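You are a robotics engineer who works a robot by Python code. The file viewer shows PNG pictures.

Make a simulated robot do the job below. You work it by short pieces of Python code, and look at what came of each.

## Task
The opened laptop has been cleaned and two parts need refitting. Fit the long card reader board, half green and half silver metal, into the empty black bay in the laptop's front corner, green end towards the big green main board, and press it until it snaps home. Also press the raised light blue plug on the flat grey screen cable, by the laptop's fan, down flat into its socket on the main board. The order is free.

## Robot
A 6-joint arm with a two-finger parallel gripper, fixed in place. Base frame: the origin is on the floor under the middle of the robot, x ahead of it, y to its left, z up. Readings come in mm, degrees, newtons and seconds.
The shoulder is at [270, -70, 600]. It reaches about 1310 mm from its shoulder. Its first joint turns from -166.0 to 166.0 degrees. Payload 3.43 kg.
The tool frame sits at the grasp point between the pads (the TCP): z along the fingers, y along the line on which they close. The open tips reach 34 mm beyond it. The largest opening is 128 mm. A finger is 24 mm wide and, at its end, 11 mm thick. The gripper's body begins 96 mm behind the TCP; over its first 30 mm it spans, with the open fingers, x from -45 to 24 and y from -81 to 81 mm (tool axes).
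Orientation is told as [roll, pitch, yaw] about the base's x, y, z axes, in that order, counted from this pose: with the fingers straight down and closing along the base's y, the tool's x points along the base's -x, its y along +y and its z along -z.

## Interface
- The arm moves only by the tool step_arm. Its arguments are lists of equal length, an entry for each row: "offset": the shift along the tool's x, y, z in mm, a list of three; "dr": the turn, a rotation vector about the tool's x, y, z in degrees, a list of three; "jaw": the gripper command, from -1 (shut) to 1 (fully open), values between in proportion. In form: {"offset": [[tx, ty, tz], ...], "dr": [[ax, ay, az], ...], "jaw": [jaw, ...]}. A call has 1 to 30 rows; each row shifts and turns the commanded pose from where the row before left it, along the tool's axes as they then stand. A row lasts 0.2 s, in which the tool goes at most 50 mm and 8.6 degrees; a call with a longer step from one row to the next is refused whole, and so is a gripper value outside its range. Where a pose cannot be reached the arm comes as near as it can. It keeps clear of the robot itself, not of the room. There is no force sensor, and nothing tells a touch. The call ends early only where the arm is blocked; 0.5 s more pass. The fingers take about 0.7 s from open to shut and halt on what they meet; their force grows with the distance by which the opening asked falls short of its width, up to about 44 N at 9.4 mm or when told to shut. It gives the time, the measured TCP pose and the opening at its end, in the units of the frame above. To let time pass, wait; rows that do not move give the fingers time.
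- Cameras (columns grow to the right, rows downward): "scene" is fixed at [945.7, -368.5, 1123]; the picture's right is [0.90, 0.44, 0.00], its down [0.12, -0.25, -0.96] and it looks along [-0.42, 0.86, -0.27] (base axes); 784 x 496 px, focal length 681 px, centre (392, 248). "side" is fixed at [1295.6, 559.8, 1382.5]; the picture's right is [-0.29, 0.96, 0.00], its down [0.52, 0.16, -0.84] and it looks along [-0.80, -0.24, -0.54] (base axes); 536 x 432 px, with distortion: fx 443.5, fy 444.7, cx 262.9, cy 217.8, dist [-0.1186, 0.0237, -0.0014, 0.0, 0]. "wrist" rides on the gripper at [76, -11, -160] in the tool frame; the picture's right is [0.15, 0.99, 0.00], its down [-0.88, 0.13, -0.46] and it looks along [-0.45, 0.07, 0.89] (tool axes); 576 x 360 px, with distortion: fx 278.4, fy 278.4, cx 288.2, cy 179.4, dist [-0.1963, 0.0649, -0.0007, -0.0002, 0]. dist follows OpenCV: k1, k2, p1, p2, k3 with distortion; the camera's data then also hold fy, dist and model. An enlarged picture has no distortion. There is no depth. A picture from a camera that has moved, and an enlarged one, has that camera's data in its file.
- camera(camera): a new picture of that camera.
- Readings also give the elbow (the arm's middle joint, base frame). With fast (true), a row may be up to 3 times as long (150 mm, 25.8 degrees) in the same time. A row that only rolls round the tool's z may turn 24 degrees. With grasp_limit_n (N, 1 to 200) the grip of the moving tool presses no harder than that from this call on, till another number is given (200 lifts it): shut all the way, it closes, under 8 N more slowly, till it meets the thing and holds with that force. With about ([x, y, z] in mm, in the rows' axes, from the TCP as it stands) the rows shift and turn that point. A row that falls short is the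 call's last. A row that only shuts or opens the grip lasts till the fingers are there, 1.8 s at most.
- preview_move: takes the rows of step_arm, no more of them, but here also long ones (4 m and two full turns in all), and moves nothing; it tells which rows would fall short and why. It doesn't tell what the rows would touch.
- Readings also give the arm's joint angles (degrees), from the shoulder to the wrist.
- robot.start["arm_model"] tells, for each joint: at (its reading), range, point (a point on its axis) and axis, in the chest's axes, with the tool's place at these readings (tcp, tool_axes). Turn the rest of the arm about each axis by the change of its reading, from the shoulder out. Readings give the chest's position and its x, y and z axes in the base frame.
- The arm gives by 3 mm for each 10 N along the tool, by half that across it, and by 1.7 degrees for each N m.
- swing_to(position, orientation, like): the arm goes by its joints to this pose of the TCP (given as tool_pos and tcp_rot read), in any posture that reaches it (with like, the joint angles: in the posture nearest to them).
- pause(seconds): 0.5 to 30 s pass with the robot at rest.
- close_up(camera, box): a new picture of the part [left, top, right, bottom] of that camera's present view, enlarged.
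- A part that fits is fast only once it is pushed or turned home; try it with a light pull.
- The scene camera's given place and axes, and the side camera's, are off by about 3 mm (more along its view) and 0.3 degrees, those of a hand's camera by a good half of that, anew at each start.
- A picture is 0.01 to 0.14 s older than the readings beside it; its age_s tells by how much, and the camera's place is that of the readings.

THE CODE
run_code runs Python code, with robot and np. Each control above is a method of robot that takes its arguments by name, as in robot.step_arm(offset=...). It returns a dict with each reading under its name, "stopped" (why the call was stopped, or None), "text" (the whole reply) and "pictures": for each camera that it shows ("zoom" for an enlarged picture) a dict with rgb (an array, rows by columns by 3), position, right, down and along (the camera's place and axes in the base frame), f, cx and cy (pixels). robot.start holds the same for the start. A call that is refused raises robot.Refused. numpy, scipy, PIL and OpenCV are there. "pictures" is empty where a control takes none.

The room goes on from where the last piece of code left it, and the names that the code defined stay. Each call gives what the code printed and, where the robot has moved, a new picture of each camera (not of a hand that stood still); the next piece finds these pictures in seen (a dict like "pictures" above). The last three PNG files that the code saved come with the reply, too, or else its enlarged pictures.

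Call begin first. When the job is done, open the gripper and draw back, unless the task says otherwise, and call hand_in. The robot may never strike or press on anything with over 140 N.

Request:
begin()

```text
The code runs in /workdir/runs/start0.
clock: 0.0
tool_pos: [244.8, 507.0, 996.6]
tcp_rot: [0.0, 0.0, 0.1]
gripper_width: 128.1
joint angles: [-92.7, 5.0, 0.0, 80.6, 0.0, 94.4, 92.7]
elbow: [266.8, 22.4, 1167.7]
chest position: [269.7, 0.7, 599.5]
chest axes: [[1.0, 0.0, -0.0011], [0.0, 1.0, -0.0007], [0.0011, 0.0007, 1.0]]
at 0 s; pictures: scene, wrist, side
```

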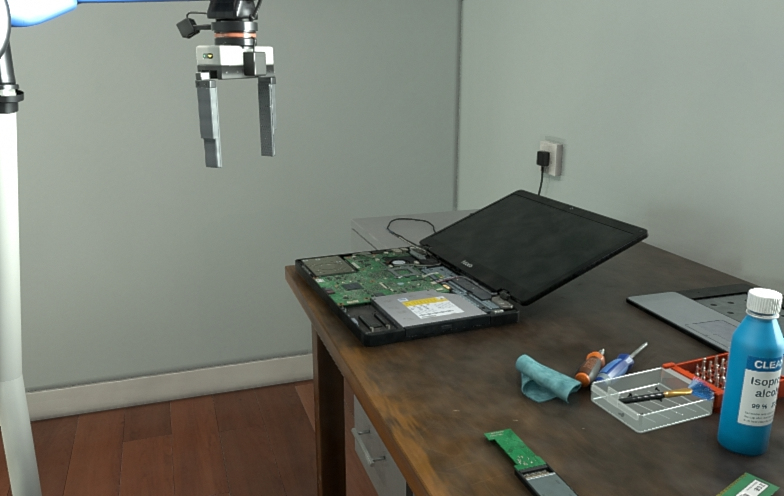

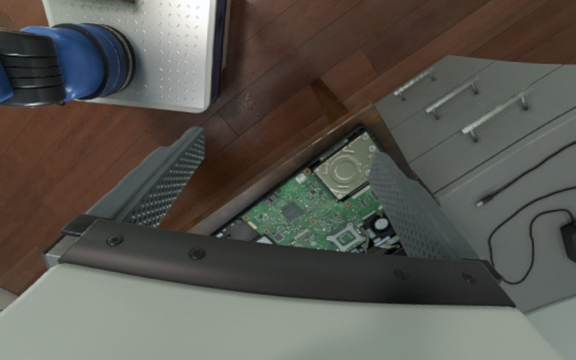

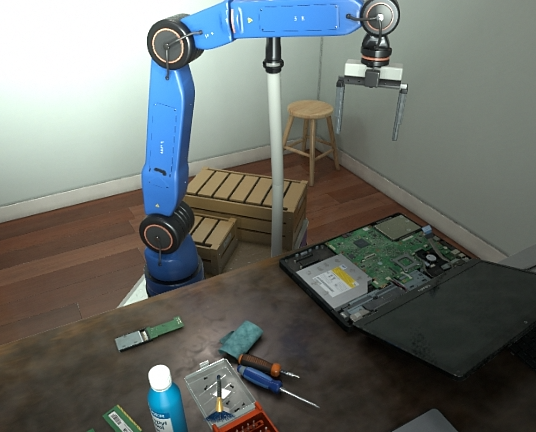

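```python
print(robot.start.keys())
print(robot.start['text'])
print(robot.start['arm_model'])
for k,p in robot.start['pictures'].items():
    print(k,{a:b for a,b in p.items() if a!='rgb'})
r1=robot.close_up(camera='scene',box=[280,220,540,380])
r2=robot.close_up(camera='side',box=[270,195,480,345])
r3=robot.close_up(camera='side',box=[100,295,200,370])
print({a:b for a,b in r3['pictures']['zoom'].items() if a!='rgb'}, r3['pictures']['zoom']['rgb'].shape)
```

```text
dict_keys(['stopped', 'text', 'clock', 'tool_pos', 'tcp_rot', 'gripper_width', 'joint angles', 'elbow', 'chest position', 'chest axes', 'pictures', 'arm_model'])
clock: 0.0
tool_pos: [244.8, 507.0, 996.6]
tcp_rot: [0.0, 0.0, 0.1]
gripper_width: 128.1
joint angles: [-92.7, 5.0, 0.0, 80.6, 0.0, 94.4, 92.7]
elbow: [266.8, 22.4, 1167.7]
chest position: [269.7, 0.7, 599.5]
chest axes: [[1.0, 0.0, -0.0011], [0.0, 1.0, -0.0007], [0.0011, 0.0007, 1.0]]
{'at': [-92.65, 4.97, 0.0, 80.58, -0.03, 94.42, 92.65], 'range': [[-164.0, 164.0], [-84.0, 118.0], [0.0, 0.0], [2.0, 147.0], [-164.0, 164.0], [-115.0, 115.0], [-172.0, 172.0]], 'point': [[-0.5, -70.3, -163.5], [-0.6, -70.4, 1.5], [-1.5, -55.7, 172.5], [-5.6, 23.4, 567.9], [-12.7, 175.3, 624.8], [-28.0, 505.5, 650.8], [-27.9, 505.6, 580.8]], 'axis': [[0.0011, 0.0007, -1.0], [-0.9989, -0.0463, -0.0011], [0.0, 0.0, 0.0], [-0.9989, -0.0463, -0.0011], [-0.0462, 0.9959, 0.0783], [-0.9989, -0.0463, -0.0016], [0.0015, 0.0013, -1.0]], 'slides': [False, False, False, False, False, False, False], 'tcp': [-27.7, 505.8, 399.8], 'tool_axes': [[-1.0, 0.0, -0.0015], [0.0, 1.0, 0.0013], [0.0015, 0.0013, -1.0]]}
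scene {'position': array([ 945.7, -368.5, 1123. ]), 'right': array([0.8975, 0.4411, 0.    ]), 'down': array([ 0.1208, -0.2459, -0.9617]), 'along': array([-0.4242,  0.8631, -0.2739]), 'f': 681.4, 'cx': 392.0, 'cy': 248.0, 'age_s': 0.102}
wrist {'position': array([ 168.9,  495.2, 1155.9]), 'right': array([-1.471e-01,  9.891e-01, -8.000e-04]), 'down': array([0.8797, 0.1313, 0.457 ]), 'along': array([ 0.4521,  0.0665, -0.8894]), 'f': 278.4, 'cx': 288.2, 'cy': 179.4, 'fy': 278.4, 'dist': array([-0.1963,  0.0649, -0.0007, -0.0002,  0.    ]), 'model': 'radial', 'age_s': 0.031}
side {'position': array([1295.6,  559.8, 1382.5]), 'right': array([-0.2896,  0.9571,  0.    ]), 'down': array([ 0.5211,  0.1577, -0.8388]), 'along': array([-0.8028, -0.2429, -0.5445]), 'f': 443.5, 'cx': 262.9, 'cy': 217.8, 'fy': 444.7, 'dist': array([-0.1186,  0.0237, -0.0014,  0.    ,  0.    ]), 'model': 'radial', 'age_s': 0.092}
{'position': array([1295.6,  559.8, 1382.5]), 'right': array([-0.2896,  0.9571,  0.    ]), 'down': array([ 0.5211,  0.1577, -0.8388]), 'along': array([-0.8028, -0.2429, -0.5445]), 'f': 2267.5, 'cx': 859.4, 'cy': -382.3, 'age_s': 0.092} (434, 536, 3)
at 0 s; pictures: 002_zoom.png, 003_zoom.png, 004_zoom.png
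```

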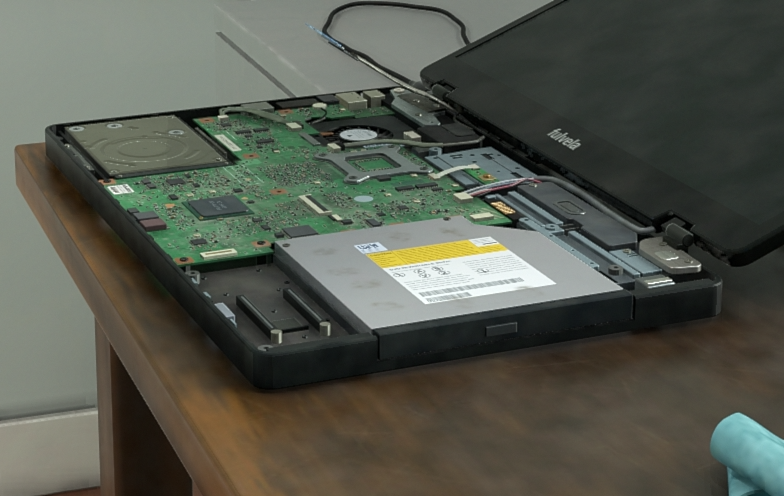

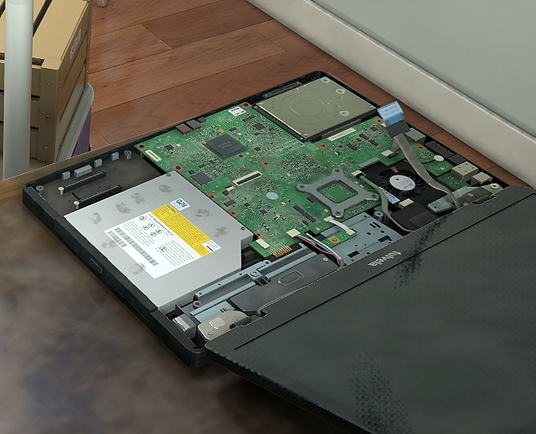

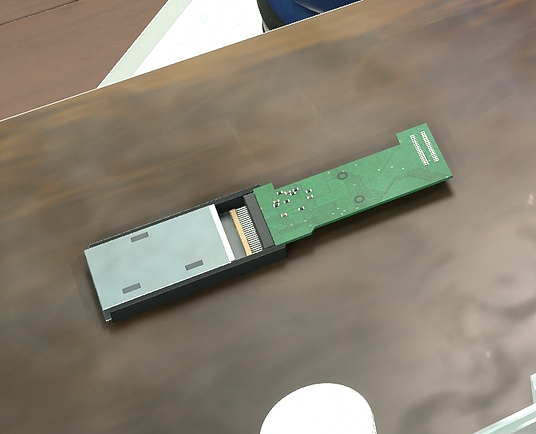

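```python
import cv2, pickle
from PIL import Image
from scipy.spatial.transform import Rotation as Rot
def Rm(rpy):
    return Rot.from_euler('xyz',rpy,degrees=True).as_matrix()@np.diag([-1.,1,-1])
def ray(p,u,v):
    fx=p['f'];fy=p.get('fy',fx)
    if 'dist' in p and p['dist'] is not None:
        K=np.array([[fx,0,p['cx']],[0,fy,p['cy']],[0,0,1.]])
        x,y=cv2.undistortPointsIter(np.array([[[u,v]]],float),K,np.array(p['dist']),None,None,(3,100,1e-9))[0,0]
    else:
        x=(u-p['cx'])/fx;y=(v-p['cy'])/fy
    d=x*np.array(p['right'])+y*np.array(p['down'])+np.array(p['along'])
    return np.array(p['position'],float),d/np.linalg.norm(d)
def onz(p,u,v,z):
    o,d=ray(p,u,v);return o+d*(z-o[2])/d[2]
def proj(p,X):
    X=np.atleast_2d(X)-p['position']
    c=np.stack([X@p['right'],X@p['down'],X@p['along']],1)
    fx=p['f'];fy=p.get('fy',fx)
    K=np.array([[fx,0,p['cx']],[0,fy,p['cy']],[0,0,1.]])
    dist=np.array(p['dist']) if 'dist' in p else np.zeros(5)
    return cv2.projectPoints(c,np.zeros(3),np.zeros(3),K,dist)[0][:,0]
def tri(*obs):
    A=np.zeros((3,3));b=np.zeros(3);rs=[]
    for p,u,v in obs:
        o,d=ray(p,u,v);M=np.eye(3)-np.outer(d,d);A+=M;b+=M@o;rs.append((o,M))
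    X=np.linalg.solve(A,b)
    return X.round(1),[round(float(np.linalg.norm(M@(X-o))),1) for o,M in rs]
def zoom(cam,box):
    return robot.close_up(camera=cam,box=[int(b) for b in box])['pictures']['zoom']
Z={}
Z['sc_bay']=zoom('scene',[325,285,425,350])
Z['si_bay']=zoom('side',[275,235,345,290])
Z['si_plug']=zoom('side',[405,215,475,275])
```

```text
at 0 s; pictures: 005_zoom.png, 006_zoom.png, 007_zoom.png
```

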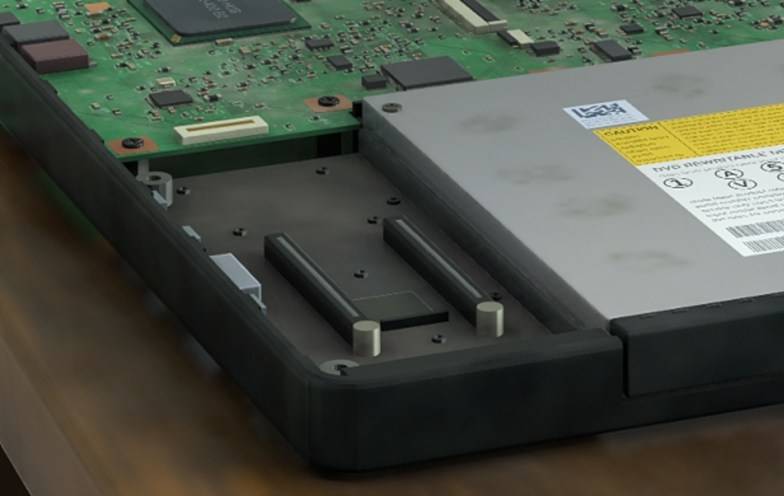

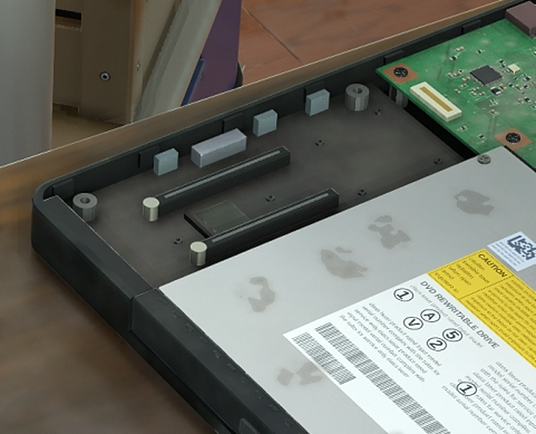

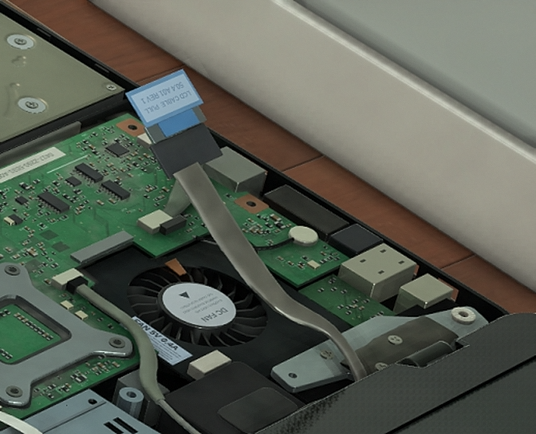

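```python
Z['sc_plug']=zoom('scene',[360,220,460,283])
Z['sc_board']=zoom('scene',[470,420,590,496])
Z['si_board']=r3['pictures']['zoom']
Z['w0']=zoom('wrist',[200,110,420,260])
```

```text
at 0 s; pictures: 008_zoom.png, 009_zoom.png, 010_zoom.png
```

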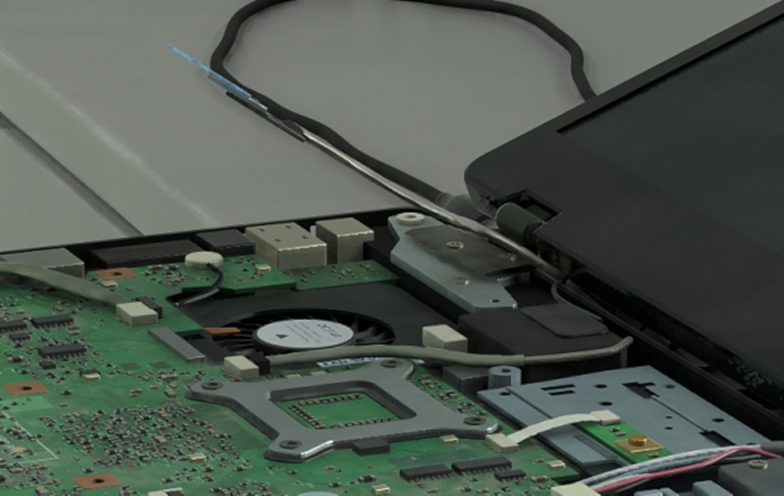

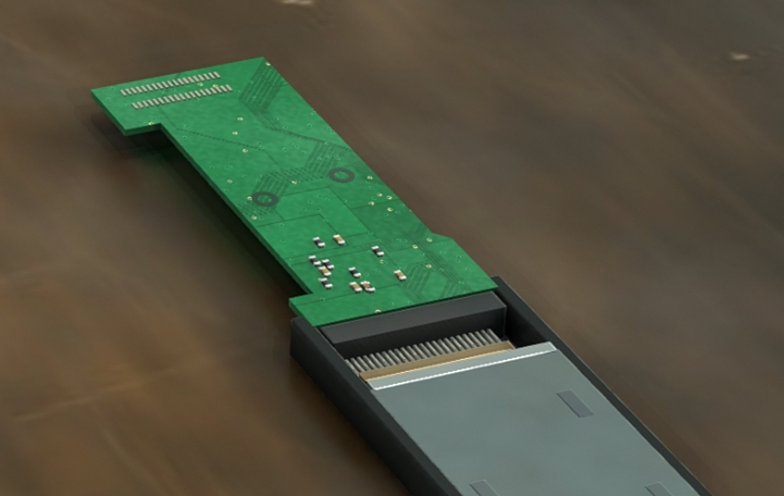

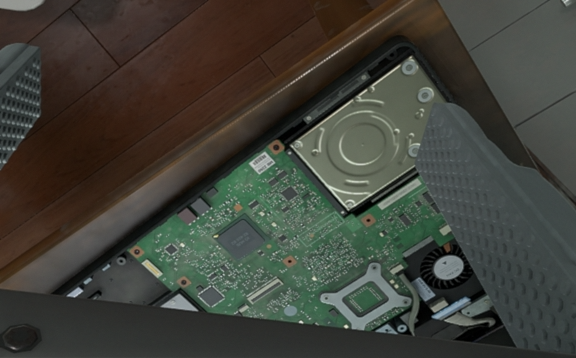

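```python
a,b=Z['sc_bay'],Z['si_bay']
print('post1',tri((a,366,326),(b,150,203)))
print('post2',tri((a,490,306),(b,198,247)))
print('screwA',tri((a,134,144),(b,401,72)))
print('screwB',tri((a,328,101),(b,513,138)))
print('conn',tri((a,221,127),(b,436,100)))
print('rail1 end',tri((a,276,236),(b,286,150)))
print('rail2 end',tri((a,395,219),(b,335,193)))
print('dvd screw',tri((a,391,107),(b,484,159)))
a,b=Z['sc_board'],Z['si_board']
print('b tab',tri((a,92,90),(b,426,123)))
print('b c2',tri((a,263,57),(b,453,177)))
print('ring1',tri((a,264,199),(b,342,176)))
print('ring2',tri((a,341,175),(b,359,199)))
print('strip',tri((a,372,388),(b,214,205)),tri((a,555,347),(b,235,260)))
a,b=Z['sc_plug'],Z['si_plug']
print('tab',tri((a,170,46),(b,154,81)))
print('fan',tri((a,303,333),(b,195,303)))
print('battery',tri((a,203,258),(b,303,234)))
```

```text
post1 (array([533.6, 402.8, 762.1]), [2.7, 2.7])
post2 (array([549.6, 420.8, 762.3]), [2.7, 2.7])
screwA (array([450.2, 462.6, 763.5]), [3.0, 3.0])
screwB (array([473.4, 500.6, 763.5]), [2.7, 2.7])
conn (array([462.8, 475.4, 764.7]), [2.8, 2.8])
rail1 end (array([496.7, 436. , 761.6]), [2.9, 2.9])
rail2 end (array([512.8, 453.9, 761.4]), [2.9, 2.9])
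dvd screw (array([491.1, 494.2, 767.2]), [2.7, 2.7])
b tab (array([756.4, 224.4, 753.5]), [2.9, 2.9])
b c2 (array([777.7, 245.7, 753.2]), [2.6, 2.6])
ring1 (array([789.5, 206.4, 753.5]), [2.7, 2.7])
ring2 (array([797.9, 217.7, 753.6]), [2.8, 2.8])
strip (array([816. , 168.3, 753.2]), [3.2, 3.2]) (array([836.6, 188.8, 753.4]), [3.2, 3.2])
tab (array([412.6, 674. , 831.2]), [0.7, 0.7])
fan (array([432.5, 699.6, 760.9]), [2.8, 2.8])
battery (array([389.7, 733.3, 764.8]), [3.0, 3.0])
at 0 s; pictures: none, as the robot has not moved
```

```python
S={'r':robot.start}
def pose(r=None):
    r=r or S['r']
    return np.array(r['tool_pos'],float),Rm(r['tcp_rot'])
CMD={'p':pose()[0],'R':pose()[1],'jaw':1.0}
def rows_to(p,R,jaw=None,step=30,rstep=7,p0=None,R0=None):
    p0=CMD['p'] if p0 is None else p0; R0=CMD['R'] if R0 is None else R0
    p=np.array(p,float)
    rv=Rot.from_matrix(R0.T@R).as_rotvec()
    n=int(max(1,np.ceil(np.linalg.norm(p-p0)/step),np.ceil(np.degrees(np.linalg.norm(rv))/rstep)))
    off=[];dr=[]
    for k in range(n):
        Rk=R0@Rot.from_rotvec(rv*k/n).as_matrix()
        off.append((Rk.T@(p-p0)/n).tolist());dr.append(np.degrees(rv/n).tolist())
    return off,dr,[CMD['jaw'] if jaw is None else jaw]*n
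def show(r):
    print('t',r['clock'],'pos',r['tool_pos'],'rot',r['tcp_rot'],'w',r['gripper_width'],'stop',r['stopped'],'| cmd-meas',(CMD['p']-np.array(r['tool_pos'])).round(1))
def go(p=None,rpy=None,jaw=None,step=30,rstep=7,R=None,quiet=False,**kw):
    p=CMD['p'] if p is None else np.array(p,float)
    if R is None: R=CMD['R'] if rpy is None else Rm(rpy)
    off,dr,j=rows_to(p,R,jaw,step,rstep)
    for i in range(0,len(off),30):
        r=robot.step_arm(offset=off[i:i+30],dr=dr[i:i+30],jaw=j[i:i+30],**kw)
        S['r']=r
        if r['stopped']:
            print('STOPPED',r['text']);CMD['p'],CMD['R']=pose(r);CMD['jaw']=j[0];return r
    CMD['p']=p;CMD['R']=R;CMD['jaw']=j[0]
    if not quiet: show(r)
    return r
def prev(p,rpy):
    off,dr,j=rows_to(p,Rm(rpy),None,45,8)
    print(robot.preview_move(offset=off,dr=dr,jaw=j)['text'])
sc=robot.start['pictures']['scene'];si=robot.start['pictures']['side']
print('bottle cap',tri((sc,766,293),(si,160,372)))
prev([530,420,900],[0,0,-42])
r=go([530,420,900],[0,0,-42])
print(r['text'], r['pictures'].keys())
```

```text
bottle cap (array([991.3, 327.3, 909.4]), [3.7, 3.7])
every row is in reach
t 3.6 pos [530.1, 419.3, 899.6] rot [0.1, 0.0, -42.0] w 128.1 stop None | cmd-meas [-0.1  0.7  0.4]
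clock: 3.6
tool_pos: [530.1, 419.3, 899.6]
tcp_rot: [0.1, 0.0, -42.0]
gripper_width: 128.1
joint angles: [-62.3, 1.9, 0.0, 95.4, 0.0, 82.6, 104.2]
elbow: [300.3, -12.0, 1171.3]
joints allow a turn about the tool's z of: [60.0, -270.0]
chest position: [269.8, 0.5, 599.4]
chest axes: [[1.0, 0.0, -0.0013], [0.0, 1.0, -0.0004], [0.0013, 0.0004, 1.0]] dict_keys([])
at 4 s; pictures: scene, wrist, side
```

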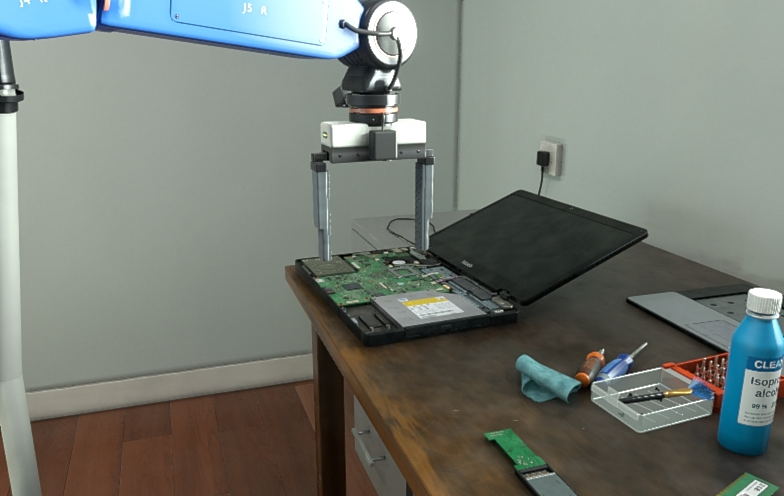

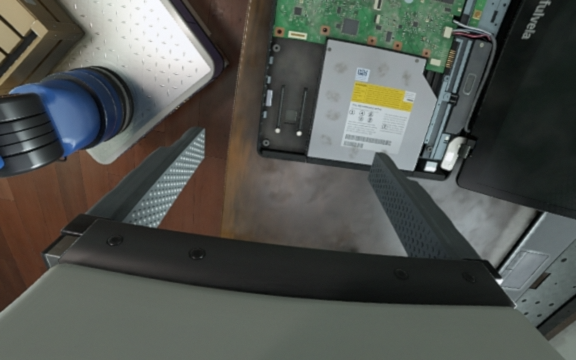

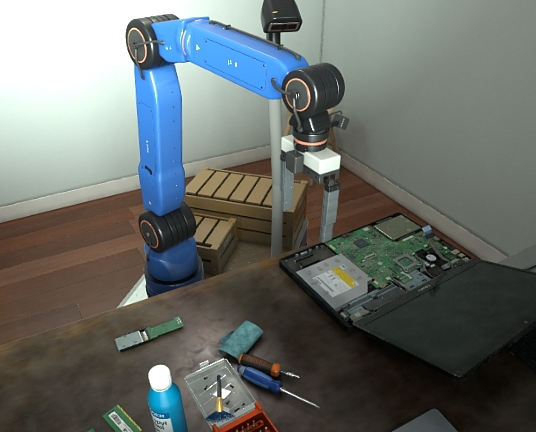

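```python
V={}
def cap(name,X,half=(48,30),cam='wrist'):
    # zoom centred on world point X
    p=robot.camera(camera=cam)['pictures'][cam]
    u,v=proj(p,X)[0]
    H,W=p['rgb'].shape[:2]
    u=np.clip(u,half[0],W-half[0]);v=np.clip(v,half[1],H-half[1])
    z=zoom(cam,[u-half[0],v-half[1],u+half[0],v+half[1]])
    z['tool']=pose();V[name]=z;return z
def tiles(cam,pts,size=None):
    r=robot.camera(camera=cam);p=r['pictures'][cam];H,W=p['rgb'].shape[:2]
    if size is None: size=(W//5,H//5)
    uv=proj(p,pts);lo=np.maximum(uv.min(0),0);hi=np.minimum(uv.max(0),[W,H])
    out=[]
    n=[max(1,int(np.ceil((hi[i]-lo[i]-8)/(size[i]-8)))) for i in (0,1)]
    cs=[np.linspace(lo[i]+size[i]/2,hi[i]-size[i]/2,n[i]) if n[i]>1 else [(lo[i]+hi[i])/2] for i in (0,1)]
    for v in cs[1]:
        for u in cs[0]:
            u=np.clip(u,size[0]/2,W-size[0]/2);v=np.clip(v,size[1]/2,H-size[1]/2)
            l=int(u-size[0]/2);t=int(v-size[1]/2)
            z=zoom(cam,[l,t,l+size[0],t+size[1]]);z['tool']=pose();out.append(z)
    return out
def ortho(ts,c,ang,z,ext,s=8,grid=10,gain=1.0):
    # image up = direction ang (deg); right = ang-90 ; ext=(x0,x1,y0,y1) mm about c
    up=np.array([np.cos(np.radians(ang)),np.sin(np.radians(ang)),0]);rt=np.array([up[1],-up[0],0])
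    xs=np.arange(ext[0],ext[1],1/s);ys=np.arange(ext[3],ext[2],-1/s)
    XX,YY=np.meshgrid(xs,ys)
    P=np.array([c[0],c[1],z])+XX[...,None]*rt+YY[...,None]*up
    acc=np.zeros(P.shape);wt=np.zeros(P.shape[:2])
    for t in ts:
        D=P-t['position'];w=D@t['along'];u=(D@t['right'])/w*t['f']+t['cx'];v=(D@t['down'])/w*t.get('fy',t['f'])+t['cy']
        H,W=t['rgb'].shape[:2]
        im=cv2.remap(t['rgb'],u.astype('f4'),v.astype('f4'),cv2.INTER_CUBIC)
        m=np.clip(np.minimum(np.minimum(u-1,W-2-u),np.minimum(v-1,H-2-v)),0,30)**2
        acc+=im*m[...,None];wt+=m
    im=acc/np.maximum(wt,1e-6)[...,None]
    im=(255*(np.clip(im,0,255)/255)**(1/gain)).astype('u1').copy()
    if grid:
        for x in np.arange(np.ceil(ext[0]/grid)*grid,ext[1],grid):
            X=int(round((x-ext[0])*s));cv2.line(im,(X,0),(X,10),(255,255,0));cv2.putText(im,str(int(x)),(X+2,20),0,.4,(255,255,0))
            for y in np.arange(np.ceil(ext[2]/grid)*grid,ext[3],grid):
                Y=int(round((ext[3]-y)*s));cv2.drawMarker(im,(X,Y),(255,0,255),cv2.MARKER_CROSS,5)
        for y in np.arange(np.ceil(ext[2]/grid)*grid,ext[3],grid):
            Y=int(round((ext[3]-y)*s));cv2.line(im,(0,Y),(10,Y),(255,255,0));cv2.putText(im,str(int(y)),(12,Y+4),0,.4,(255,255,0))
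    return im
def box(c,ang,z,ext):
    up=np.array([np.cos(np.radians(ang)),np.sin(np.radians(ang)),0]);rt=np.array([up[1],-up[0],0])
    return np.array([np.array([c[0],c[1],z])+x*rt+y*up for x in ext[:2] for y in ext[2:]])
def save(im,n): Image.fromarray(im).save(n)
go([520,428,850],[0,0,-42])
BC=[541.6,411.8];BE=(-45,45,-30,125)
V['bay1']=tiles('wrist',box(BC,138,762,BE))
print(len(V['bay1']))
save(ortho(V['bay1'],BC,138,762,BE,s=7,gain=1.5),'bay1.png')
```

```text
t 4.6 pos [518.6, 427.3, 851.7] rot [0.0, 0.1, -41.9] w 128.1 stop None | cmd-meas [ 1.4  0.7 -1.7]
6
at 5 s; pictures: scene, wrist, side, bay1.png
```

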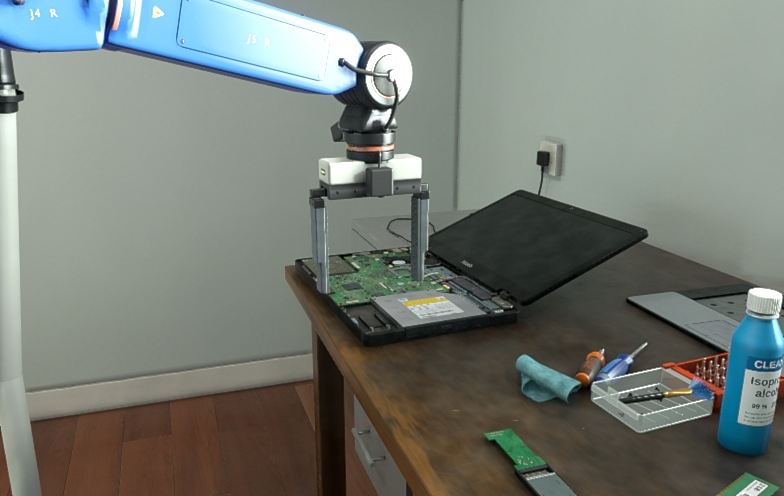

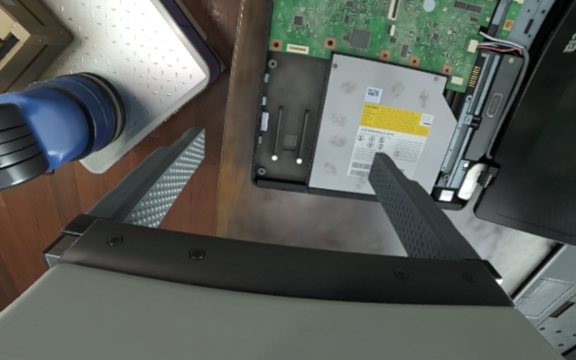

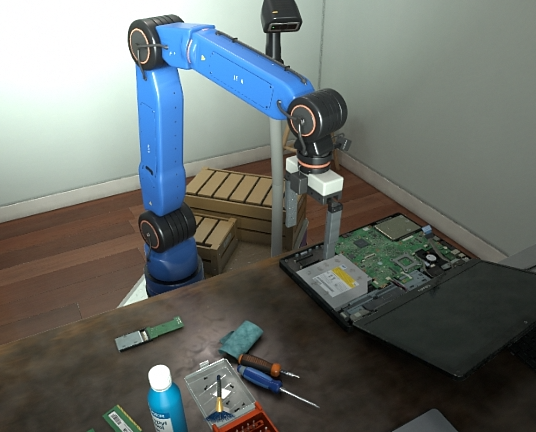

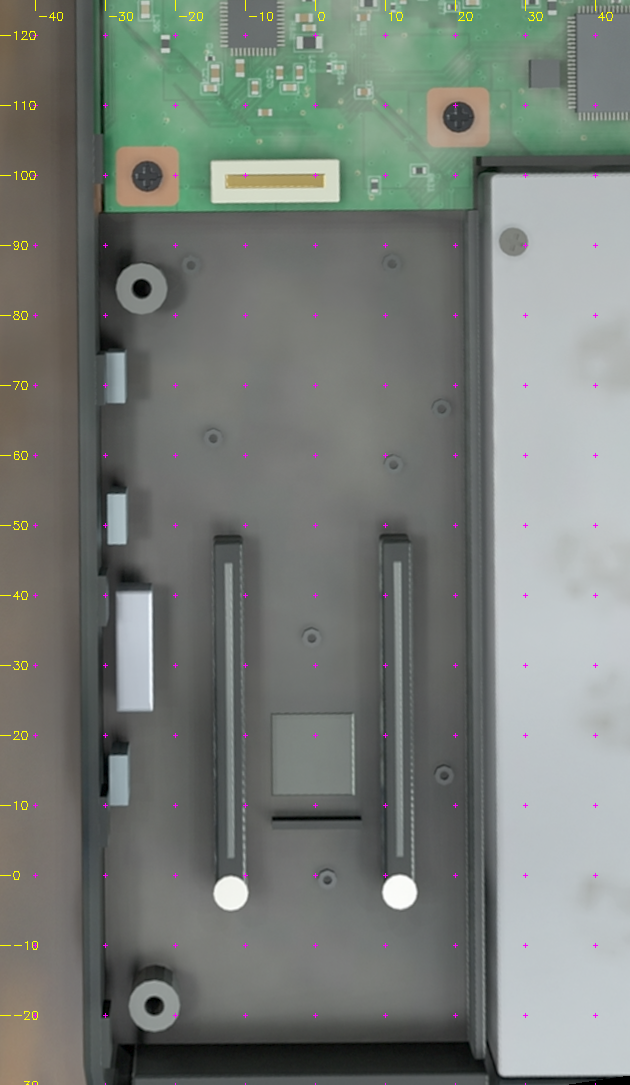

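```python
go([490,440,850],[0,0,48])
V['bay2']=tiles('wrist',box(BC,138,762,BE))
save(ortho(V['bay2'],BC,138,762,BE,s=7,gain=1.5),'bay2.png')
go([500,455,850],[0,0,138])
V['bay3']=tiles('wrist',box(BC,138,762,BE))
save(ortho(V['bay3'],BC,138,762,BE,s=7,gain=1.5),'bay3.png')
```

```text
t 7.5 pos [487.5, 439.6, 851.4] rot [-0.1, 0.0, 47.8] w 128.1 stop None | cmd-meas [ 2.5  0.4 -1.4]
t 10.5 pos [499.8, 455.0, 850.6] rot [0.1, 0.0, 137.9] w 128.1 stop None | cmd-meas [ 0.2  0.  -0.6]
at 11 s; pictures: scene, wrist, side, bay2.png, bay3.png
```

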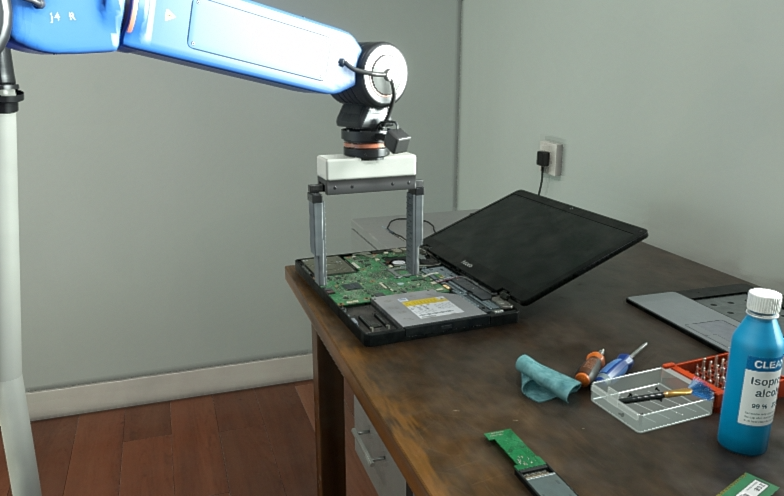

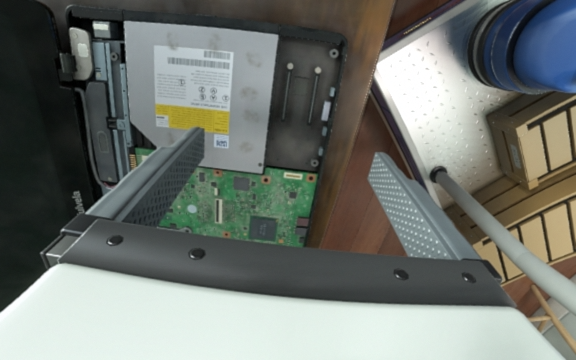

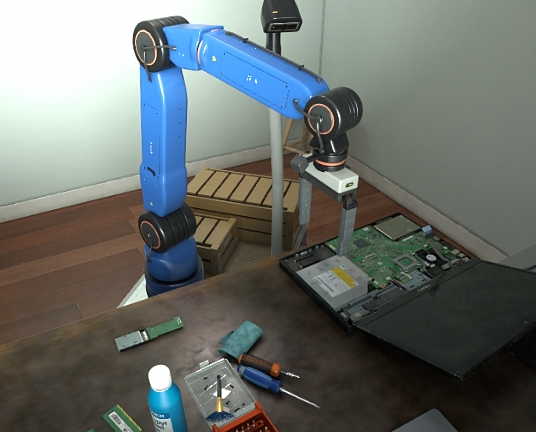

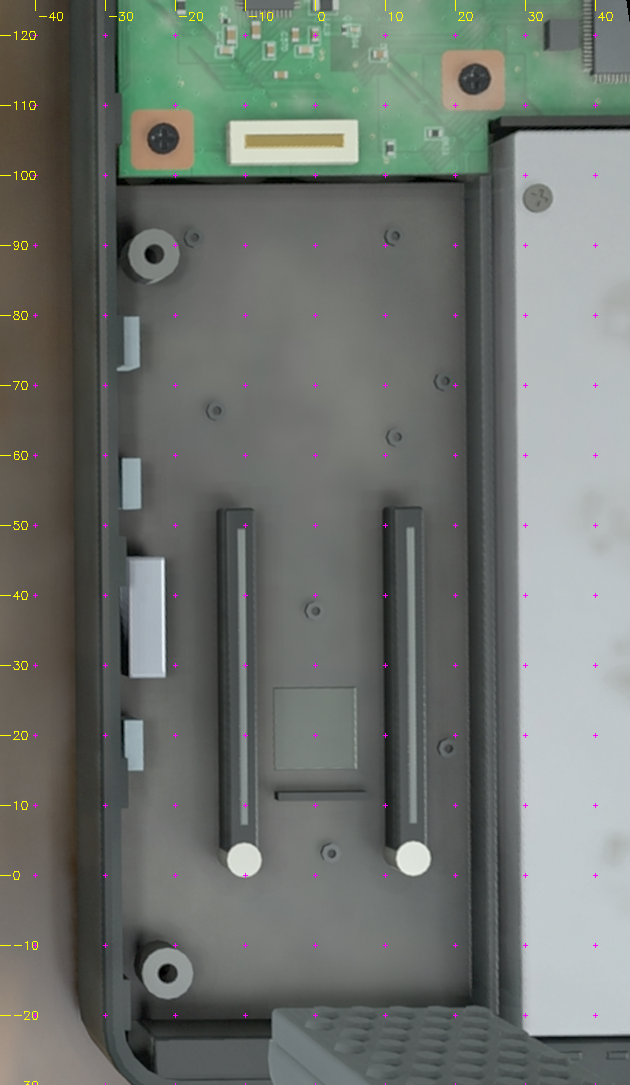

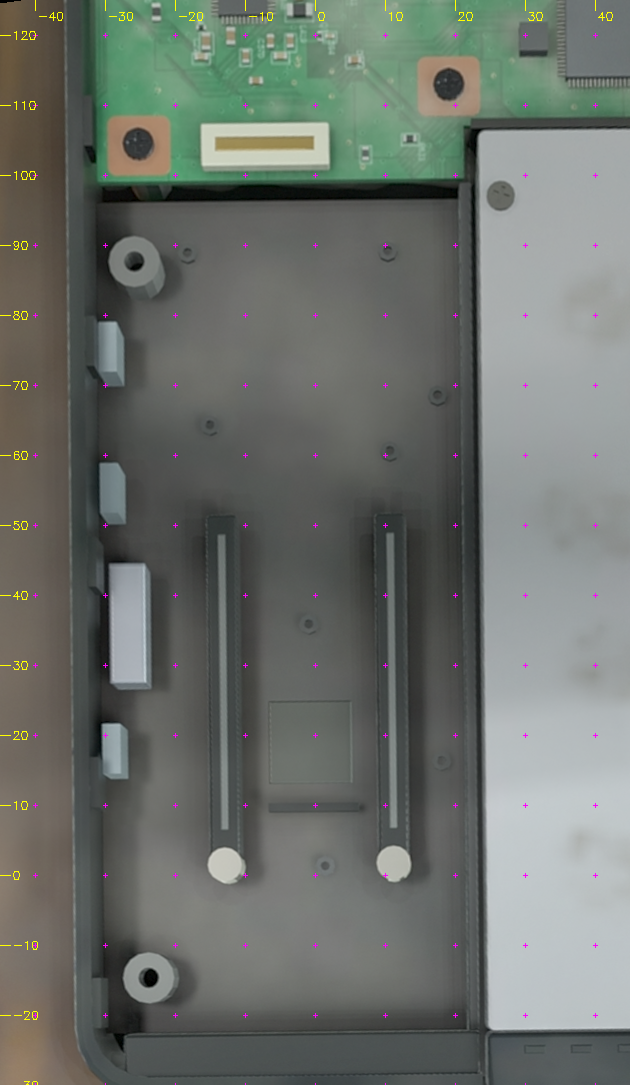

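```python
UP=np.array([np.cos(np.radians(138)),np.sin(np.radians(138)),0]);RT=np.array([UP[1],-UP[0],0]);ZZ=np.array([0,0,1.])
def W(x,y,z): return np.array([BC[0],BC[1],0])+x*RT+y*UP+z*ZZ
def L(P): 
    d=np.array(P)-np.array([BC[0],BC[1],0]);return np.array([d@RT,d@UP,d@ZZ])
go(W(0,-20,850),[0,0,-42])
V['bay4']=tiles('wrist',box(BC,138,762,BE))
go(W(-35,50,850),[0,0,-42])
V['bay5']=tiles('wrist',box(BC,138,762,BE))
go(W(35,50,850),[0,0,-42])
V['bay6']=tiles('wrist',box(BC,138,762,BE))
go(W(0,20,815),[0,0,-42])
V['bay7']=tiles('wrist',box(BC,138,762,BE))
save(np.hstack([ortho(V[k],BC,138,762,BE,s=5,gain=1.5) for k in ['bay4','bay5','bay6','bay7']]),'b.png')
```

```text
t 16.1 pos [554.5, 396.6, 849.9] rot [-0.2, 0.3, -42.0] w 128.1 stop None | cmd-meas [2.  1.8 0.1]
t 17.1 pos [479.2, 418.8, 850.2] rot [0.3, -0.1, -42.0] w 128.1 stop None | cmd-meas [ 1.8  0.4 -0.2]
t 18.2 pos [526.1, 471.8, 851.3] rot [0.1, 0.1, -42.0] w 128.1 stop None | cmd-meas [ 1.8 -0.5 -1.3]
t 19.1 pos [524.1, 423.7, 817.2] rot [0.2, 0.2, -42.0] w 128.1 stop None | cmd-meas [ 2.6  1.5 -2.2]
at 19 s; pictures: scene, wrist, side, b.png
```

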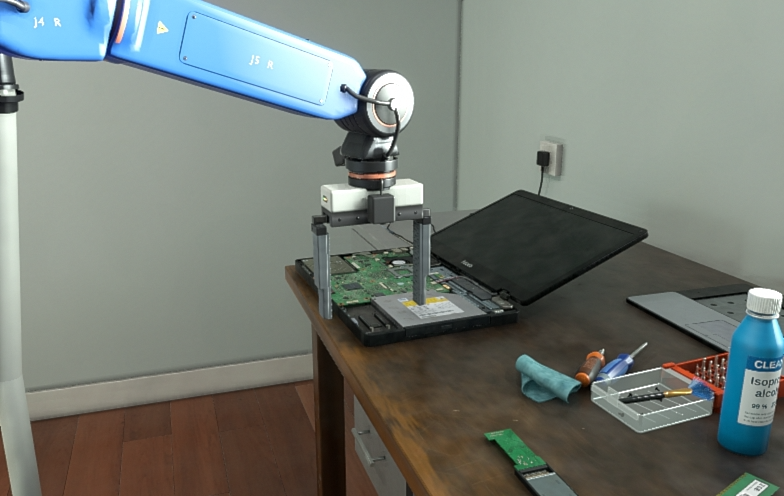

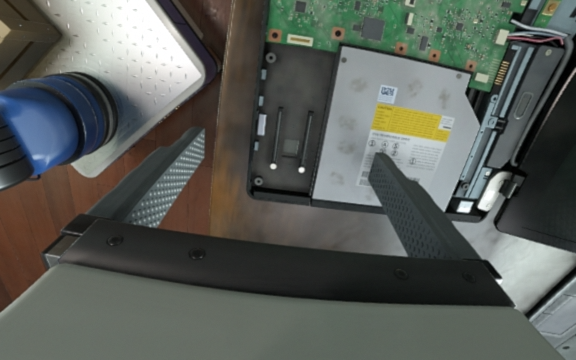

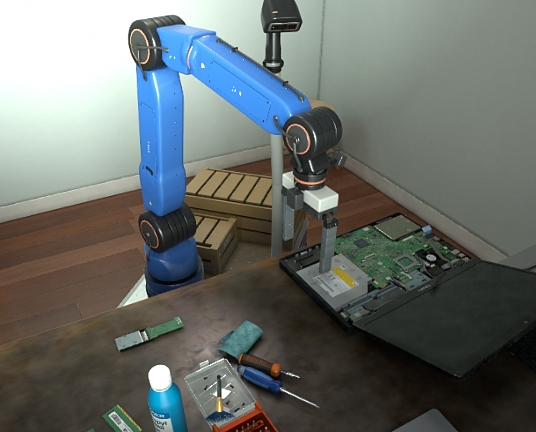

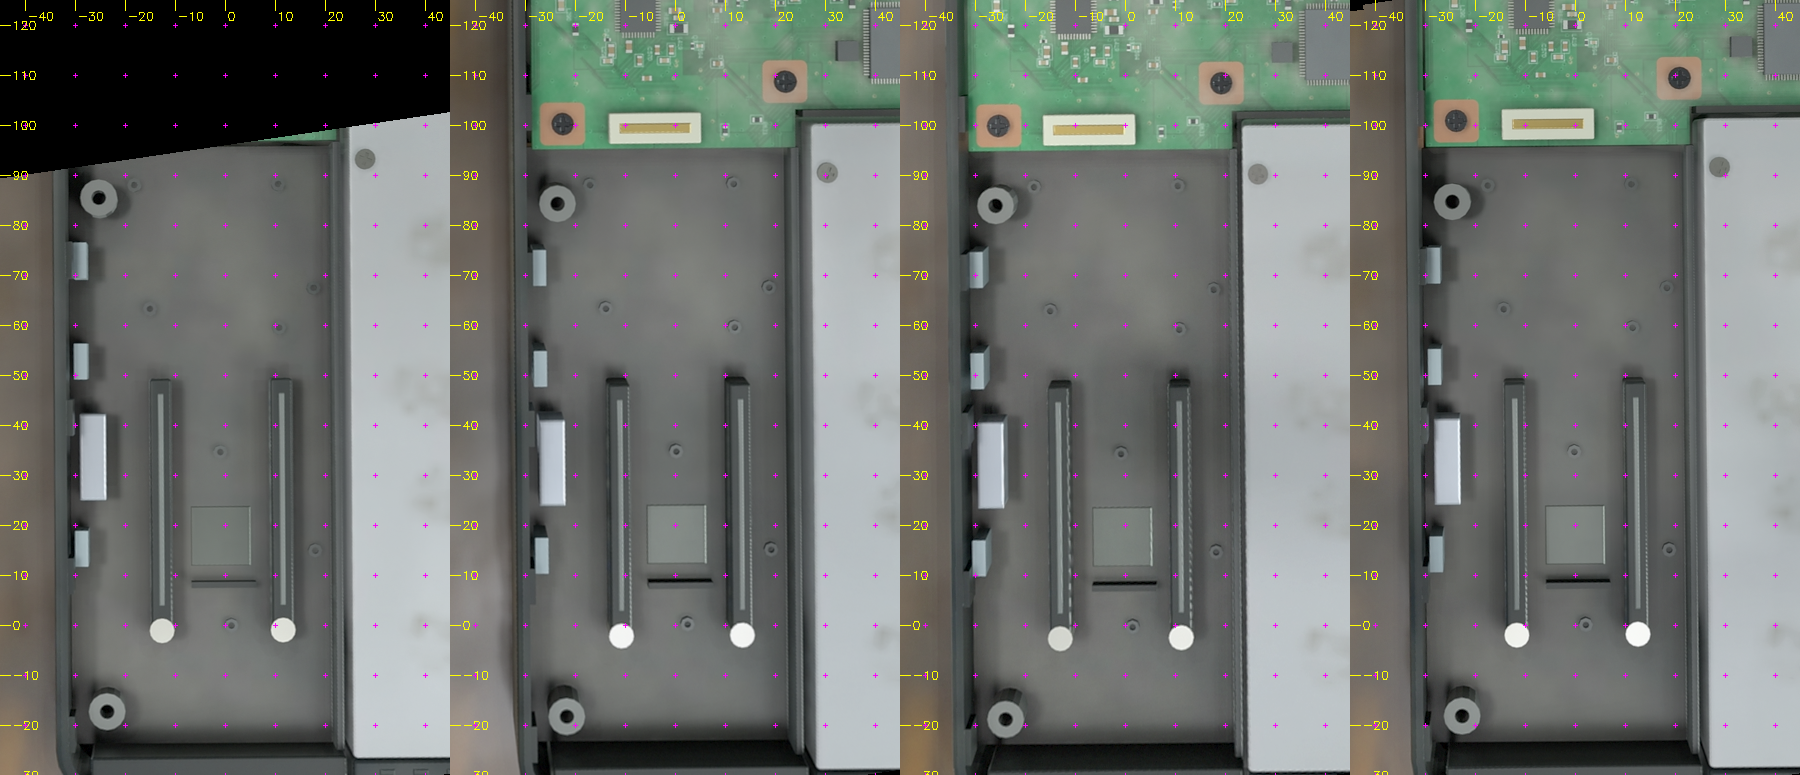

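```python
from scipy.optimize import least_squares
def match(imA,imB,ext,s,xy,h=3.2,srch=7,guess=(0,0)):
    gA=imA.astype('f4');gB=imB.astype('f4')
    X=int(round((xy[0]-ext[0])*s));Y=int(round((ext[3]-xy[1])*s));hh=int(h*s);ss=int(srch*s)
    T=gA[Y-hh:Y+hh+1,X-hh:X+hh+1]
    Xg=X+int(guess[0]*s);Yg=Y-int(guess[1]*s)
    x0=max(0,Xg-hh-ss);y0=max(0,Yg-hh-ss)
    I=gB[y0:Yg+hh+ss+1,x0:Xg+hh+ss+1]
    c=cv2.matchTemplate(I,T,cv2.TM_CCOEFF_NORMED);j,i=np.unravel_index(c.argmax(),c.shape)
    di=dj=0
    if 0<i<c.shape[1]-1 and 0<j<c.shape[0]-1:
        di=.5*(c[j,i-1]-c[j,i+1])/(c[j,i-1]-2*c[j,i]+c[j,i+1]);dj=.5*(c[j-1,i]-c[j+1,i])/(c[j-1,i]-2*c[j,i]+c[j+1,i])
    return np.array([xy[0]+(x0+i+di+hh-X)/s,xy[1]-(y0+j+dj+hh-Y)/s]),c.max()
F={'post1':(-12.1,-2.5,2.8),'post2':(12,-2.3,2.8),'scrA':(-24,99.8,4.5),'scrB':(20.4,108.3,4.5),'dvd':(28.2,90.5,3),'boss1':(-24.8,83.8,3.2),'boss2':(-23,-18.6,3.2),
'slot':(-5.8,99.2,1.5),'f1':(-14.7,62.4,2),'f2':(11.1,58.8,2),'f3':(18,66.7,2),'f4':(-.6,34,2),'f5':(1.7,-.5,2),'f7':(10.9,87.6,2),'rail1':(-12.4,44.6,1.5),'rail2':(11.6,44.7,1.5),
'c1':(8.4,98.5,2),'c2':(14.8,100.6,2),'c3':(-7.2,109,2),'slotL':(-12.8,99.2,1.6),'slotR':(1.2,99.2,1.6)}
F.pop('slot')
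keys=['bay%d'%i for i in range(1,8)]
O={k:ortho(V[k],BC,138,762,BE,s=10,grid=0,gain=1.5) for k in keys}
obs=[]
for k in keys:
    g={'bay2':(1.5,4.7),'bay3':(-.8,3.8),'bay4':(-.5,1)}.get(k,(0,.3))
    line=[]
    for n,(x,y,h) in F.items():
        xy,c=match(O['bay1'],O[k],BE,10,(x,y),h,3,g)
        line.append('%s:%.2f'%(n,c))
        if c>0.72: obs.append((k,n,W(xy[0],xy[1],762)))
    print(k,' '.join(line))
def camR(t): return np.stack([t['right'],t['down'],t['along']],1)
def bundle(obs,keys,names,sp=0.3,sr=0.08,he=None):
    data=[]
    for k,n,P in obs:
        t=V[k][0];Rc=camR(t);d=Rc.T@(P-t['position']);data.append((keys.index(k),names.index(n),d[:2]/d[2]))
    X0=np.array([np.mean([P for k,m,P in obs if m==n],0) for n in names])
    nk=len(keys)
    def res(x):
        h=x[:6];pv=x[6:6+6*nk].reshape(nk,6);X=x[6+6*nk:].reshape(-1,3)
        cams=[]
        for i,k in enumerate(keys):
            t=V[k][0];Rc=camR(t);pt=t['tool'][0]
            pc=t['position']+Rc@h[:3];Rc=Rc@Rot.from_rotvec(np.radians(h[3:])).as_matrix()
            dR=Rot.from_rotvec(np.radians(pv[i,3:])).as_matrix()
            cams.append((pt+dR@(pc-pt)+pv[i,:3],dR@Rc))
        r=[]
        for i,j,m in data:
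            d=cams[i][1].T@(X[j]-cams[i][0]);r+=list((d[:2]/d[2]-m)*250/0.12)
        return np.concatenate([r,h[:3]/2,h[3:]/0.2,(pv[:,:3]/sp).ravel(),(pv[:,3:]/sr).ravel()])
    s=least_squares(res,np.concatenate([np.zeros(6+6*nk),X0.ravel()]),loss='soft_l1')
    x=s.x;C=np.linalg.inv(s.jac.T@s.jac)
    print('he',x[:6].round(2),'sd',np.sqrt(np.diag(C))[:6].round(2),'rms',np.sqrt(np.mean(s.fun[:2*len(data)]**2))*.12)
    print(x[6:6+6*nk].reshape(nk,6).round(2))
    return x[:6],dict(zip(keys,x[6:6+6*nk].reshape(nk,6))),dict(zip(names,x[6+6*nk:].reshape(-1,3)))
HE,PV,X3=bundle(obs,keys,list(F))
for n,P in X3.items(): print(n,L(P).round(2))
```

```text
bay1 post1:1.00 post2:1.00 scrA:1.00 scrB:1.00 dvd:1.00 boss1:1.00 boss2:1.00 f1:1.00 f2:1.00 f3:1.00 f4:1.00 f5:1.00 f7:1.00 rail1:1.00 rail2:1.00 c1:1.00 c2:1.00 c3:1.00 slotL:1.00 slotR:1.00
bay2 post1:0.98 post2:0.99 scrA:0.97 scrB:0.98 dvd:0.97 boss1:0.98 boss2:0.99 f1:0.66 f2:0.57 f3:0.70 f4:0.76 f5:0.84 f7:0.57 rail1:0.99 rail2:0.99 c1:0.89 c2:0.91 c3:0.97 slotL:0.98 slotR:0.98
bay3 post1:0.95 post2:0.97 scrA:0.97 scrB:0.98 dvd:0.98 boss1:0.95 boss2:0.97 f1:0.53 f2:0.59 f3:0.67 f4:0.75 f5:0.79 f7:0.52 rail1:0.99 rail2:0.99 c1:0.90 c2:0.88 c3:0.91 slotL:0.98 slotR:0.99
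bay4 post1:0.99 post2:0.99 scrA:0.00 scrB:0.00 dvd:0.99 boss1:0.97 boss2:0.99 f1:0.88 f2:0.82 f3:0.84 f4:0.90 f5:0.96 f7:0.78 rail1:0.99 rail2:1.00 c1:0.23 c2:0.13 c3:0.00 slotL:0.00 slotR:0.34
bay5 post1:0.99 post2:0.99 scrA:0.99 scrB:0.99 dvd:0.98 boss1:0.99 boss2:0.99 f1:0.92 f2:0.90 f3:0.92 f4:0.94 f5:0.97 f7:0.82 rail1:0.99 rail2:0.99 c1:0.96 c2:0.95 c3:0.99 slotL:0.98 slotR:0.99
bay6 post1:0.99 post2:0.99 scrA:0.99 scrB:0.99 dvd:0.98 boss1:0.98 boss2:0.99 f1:0.93 f2:0.91 f3:0.94 f4:0.92 f5:0.95 f7:0.82 rail1:0.98 rail2:0.99 c1:0.96 c2:0.96 c3:0.98 slotL:0.98 slotR:0.99
bay7 post1:1.00 post2:0.99 scrA:0.99 scrB:0.99 dvd:0.99 boss1:1.00 boss2:0.99 f1:0.97 f2:0.97 f3:0.97 f4:0.97 f5:0.97 f7:0.95 rail1:0.99 rail2:0.99 c1:0.98 c2:0.99 c3:0.99 slotL:0.99 slotR:0.99
he [-0.16 -1.09 -0.52 -0.1  -0.11  0.26] sd [0.66 1.17 1.94 0.11 0.15 0.26] rms 0.02008172411130529
[[-0.51  0.59  0.25  0.02  0.02  0.05]
 [ 1.3  -0.78 -0.2  -0.03 -0.04 -0.01]
 [-0.67 -0.01  0.71  0.01  0.04 -0.08]
 [ 0.17  0.43 -0.26  0.02 -0.02  0.08]
 [-0.08 -0.26 -0.04 -0.03  0.    0.01]
 [ 0.33  0.17 -0.33  0.03 -0.02 -0.04]
 [-0.05 -0.21  0.19 -0.    0.01 -0.03]]
post1 [-12.69   1.16 767.49]
post2 [ 10.92   1.26 767.51]
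scrA [-23.9  101.47 768.94]
scrB [ 19.34 109.57 768.96]
dvd [ 26.27  92.38 772.44]
boss1 [-24.78  85.77 767.45]
boss2 [-23.44 -14.62 767.41]
f1 [-14.99  64.16 763.53]
f2 [ 10.66  60.48 763.47]
f3 [ 17.56  68.3  763.45]
f4 [ -1.09  35.82 763.46]
f5 [  1.1    1.37 763.39]
f7 [ 10.57  89.12 763.5 ]
rail1 [-12.83  47.38 767.62]
rail2 [ 10.67  47.37 767.65]
c1 [  7.64 100.07 768.86]
c2 [ 13.89 102.09 768.74]
c3 [ -7.51 110.35 768.99]
slotL [-13.02 100.86 770.49]
slotR [5.4000e-01 1.0081e+02 7.7048e+02]
at 19 s; pictures: none, as the robot has not moved
```

```python
def fix(ts,pv=None):
    out=[]
    for t in ts:
        t=dict(t);Rc=camR(t);pc=t['position']+Rc@HE[:3];Rc=Rc@Rot.from_rotvec(np.radians(HE[3:])).as_matrix()
        if pv is not None:
            pt=t['tool'][0];dR=Rot.from_rotvec(np.radians(pv[3:])).as_matrix();pc=pt+dR@(pc-pt)+pv[:3];Rc=dR@Rc
        t['position']=pc;t['right'],t['down'],t['along']=Rc.T;out.append(t)
    return out
go(W(0,20,880))
go([815,185,880],[0,0,-45])
go([815,185,825],[0,0,-45])
DC=[812,192];DE=(-35,35,-75,85)
V['d1']=tiles('wrist',box(DC,135,758,DE))
save(ortho(fix(V['d1']),DC,135,758,DE,s=7,gain=1.3),'d1.png')
Z['fl']=zoom('wrist',[140,110,236,170]);Z['fr']=zoom('wrist',[345,140,441,200])
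save(np.hstack([Z['fl']['rgb'],Z['fr']['rgb']]),'f.png')
```

```text
t 20.0 pos [524.7, 421.0, 881.3] rot [0.2, 0.2, -42.0] w 128.1 stop None | cmd-meas [ 2.   4.2 -1.3]
t 23.1 pos [812.4, 182.4, 881.9] rot [0.0, 0.5, -45.2] w 128.1 stop None | cmd-meas [ 2.6  2.6 -1.9]
t 24.1 pos [815.0, 184.2, 823.5] rot [-0.1, 0.1, -45.2] w 128.1 stop None | cmd-meas [0.  0.8 1.5]
at 24 s; pictures: scene, wrist, side, d1.png, f.png
```

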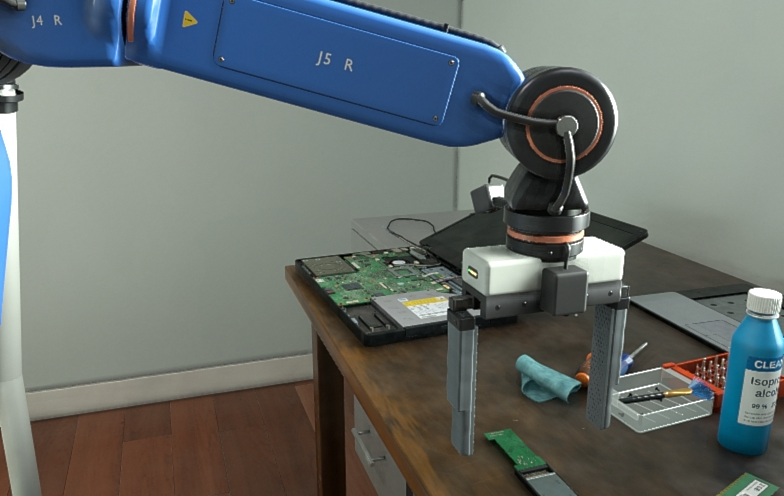

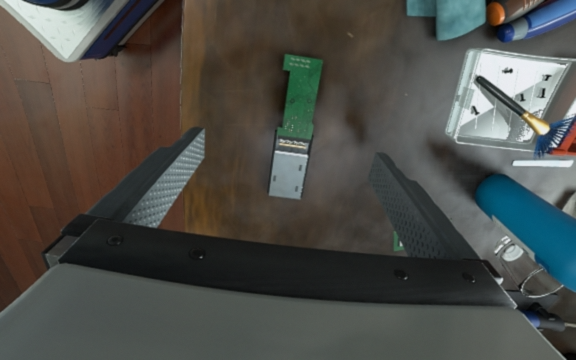

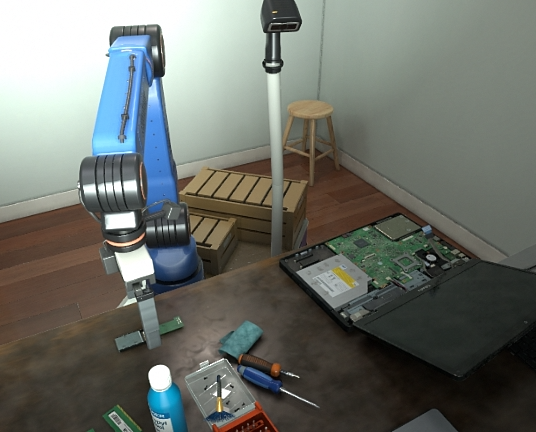

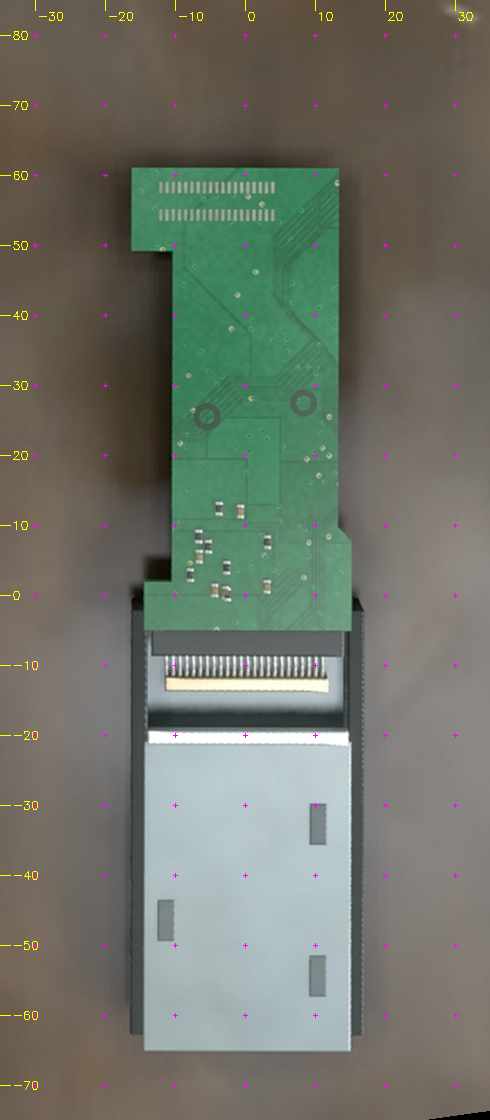

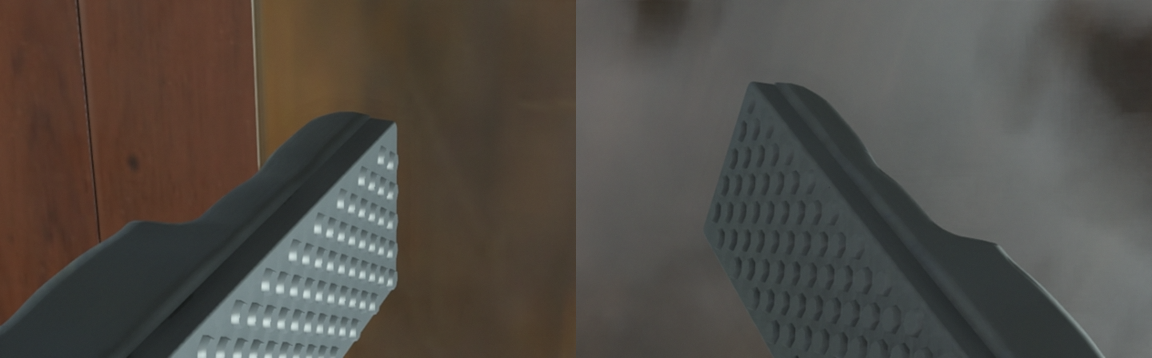

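```python
go([790,170,835],[0,0,45])
V['d2']=tiles('wrist',box(DC,135,758,DE))
go([800,160,835],[0,0,-45])
V['d3']=tiles('wrist',box(DC,135,758,DE))
go([812,232,835],[0,0,-45])
V['d4']=tiles('wrist',box(DC,135,758,DE))
go([805,190,835],[0,0,-90])
V['d5']=tiles('wrist',box(DC,135,758,DE))
save(np.hstack([ortho(fix(V[k]),DC,135,758,DE,s=6,gain=1.5) for k in ['d2','d3','d4','d5']]),'b.png')
```

```text
t 27.1 pos [786.8, 168.0, 836.5] rot [0.1, -0.1, 45.0] w 128.1 stop None | cmd-meas [ 3.2  2.  -1.5]
t 30.0 pos [798.7, 158.8, 837.0] rot [-0.2, 0.1, -45.3] w 128.1 stop None | cmd-meas [ 1.3  1.2 -2. ]
t 31.1 pos [807.6, 230.4, 835.5] rot [-0.3, 0.0, -45.1] w 128.1 stop None | cmd-meas [ 4.4  1.6 -0.5]
t 32.9 pos [802.3, 189.3, 837.3] rot [0.1, -0.1, -90.0] w 128.1 stop None | cmd-meas [ 2.7  0.7 -2.3]
at 33 s; pictures: scene, wrist, side, b.png
```

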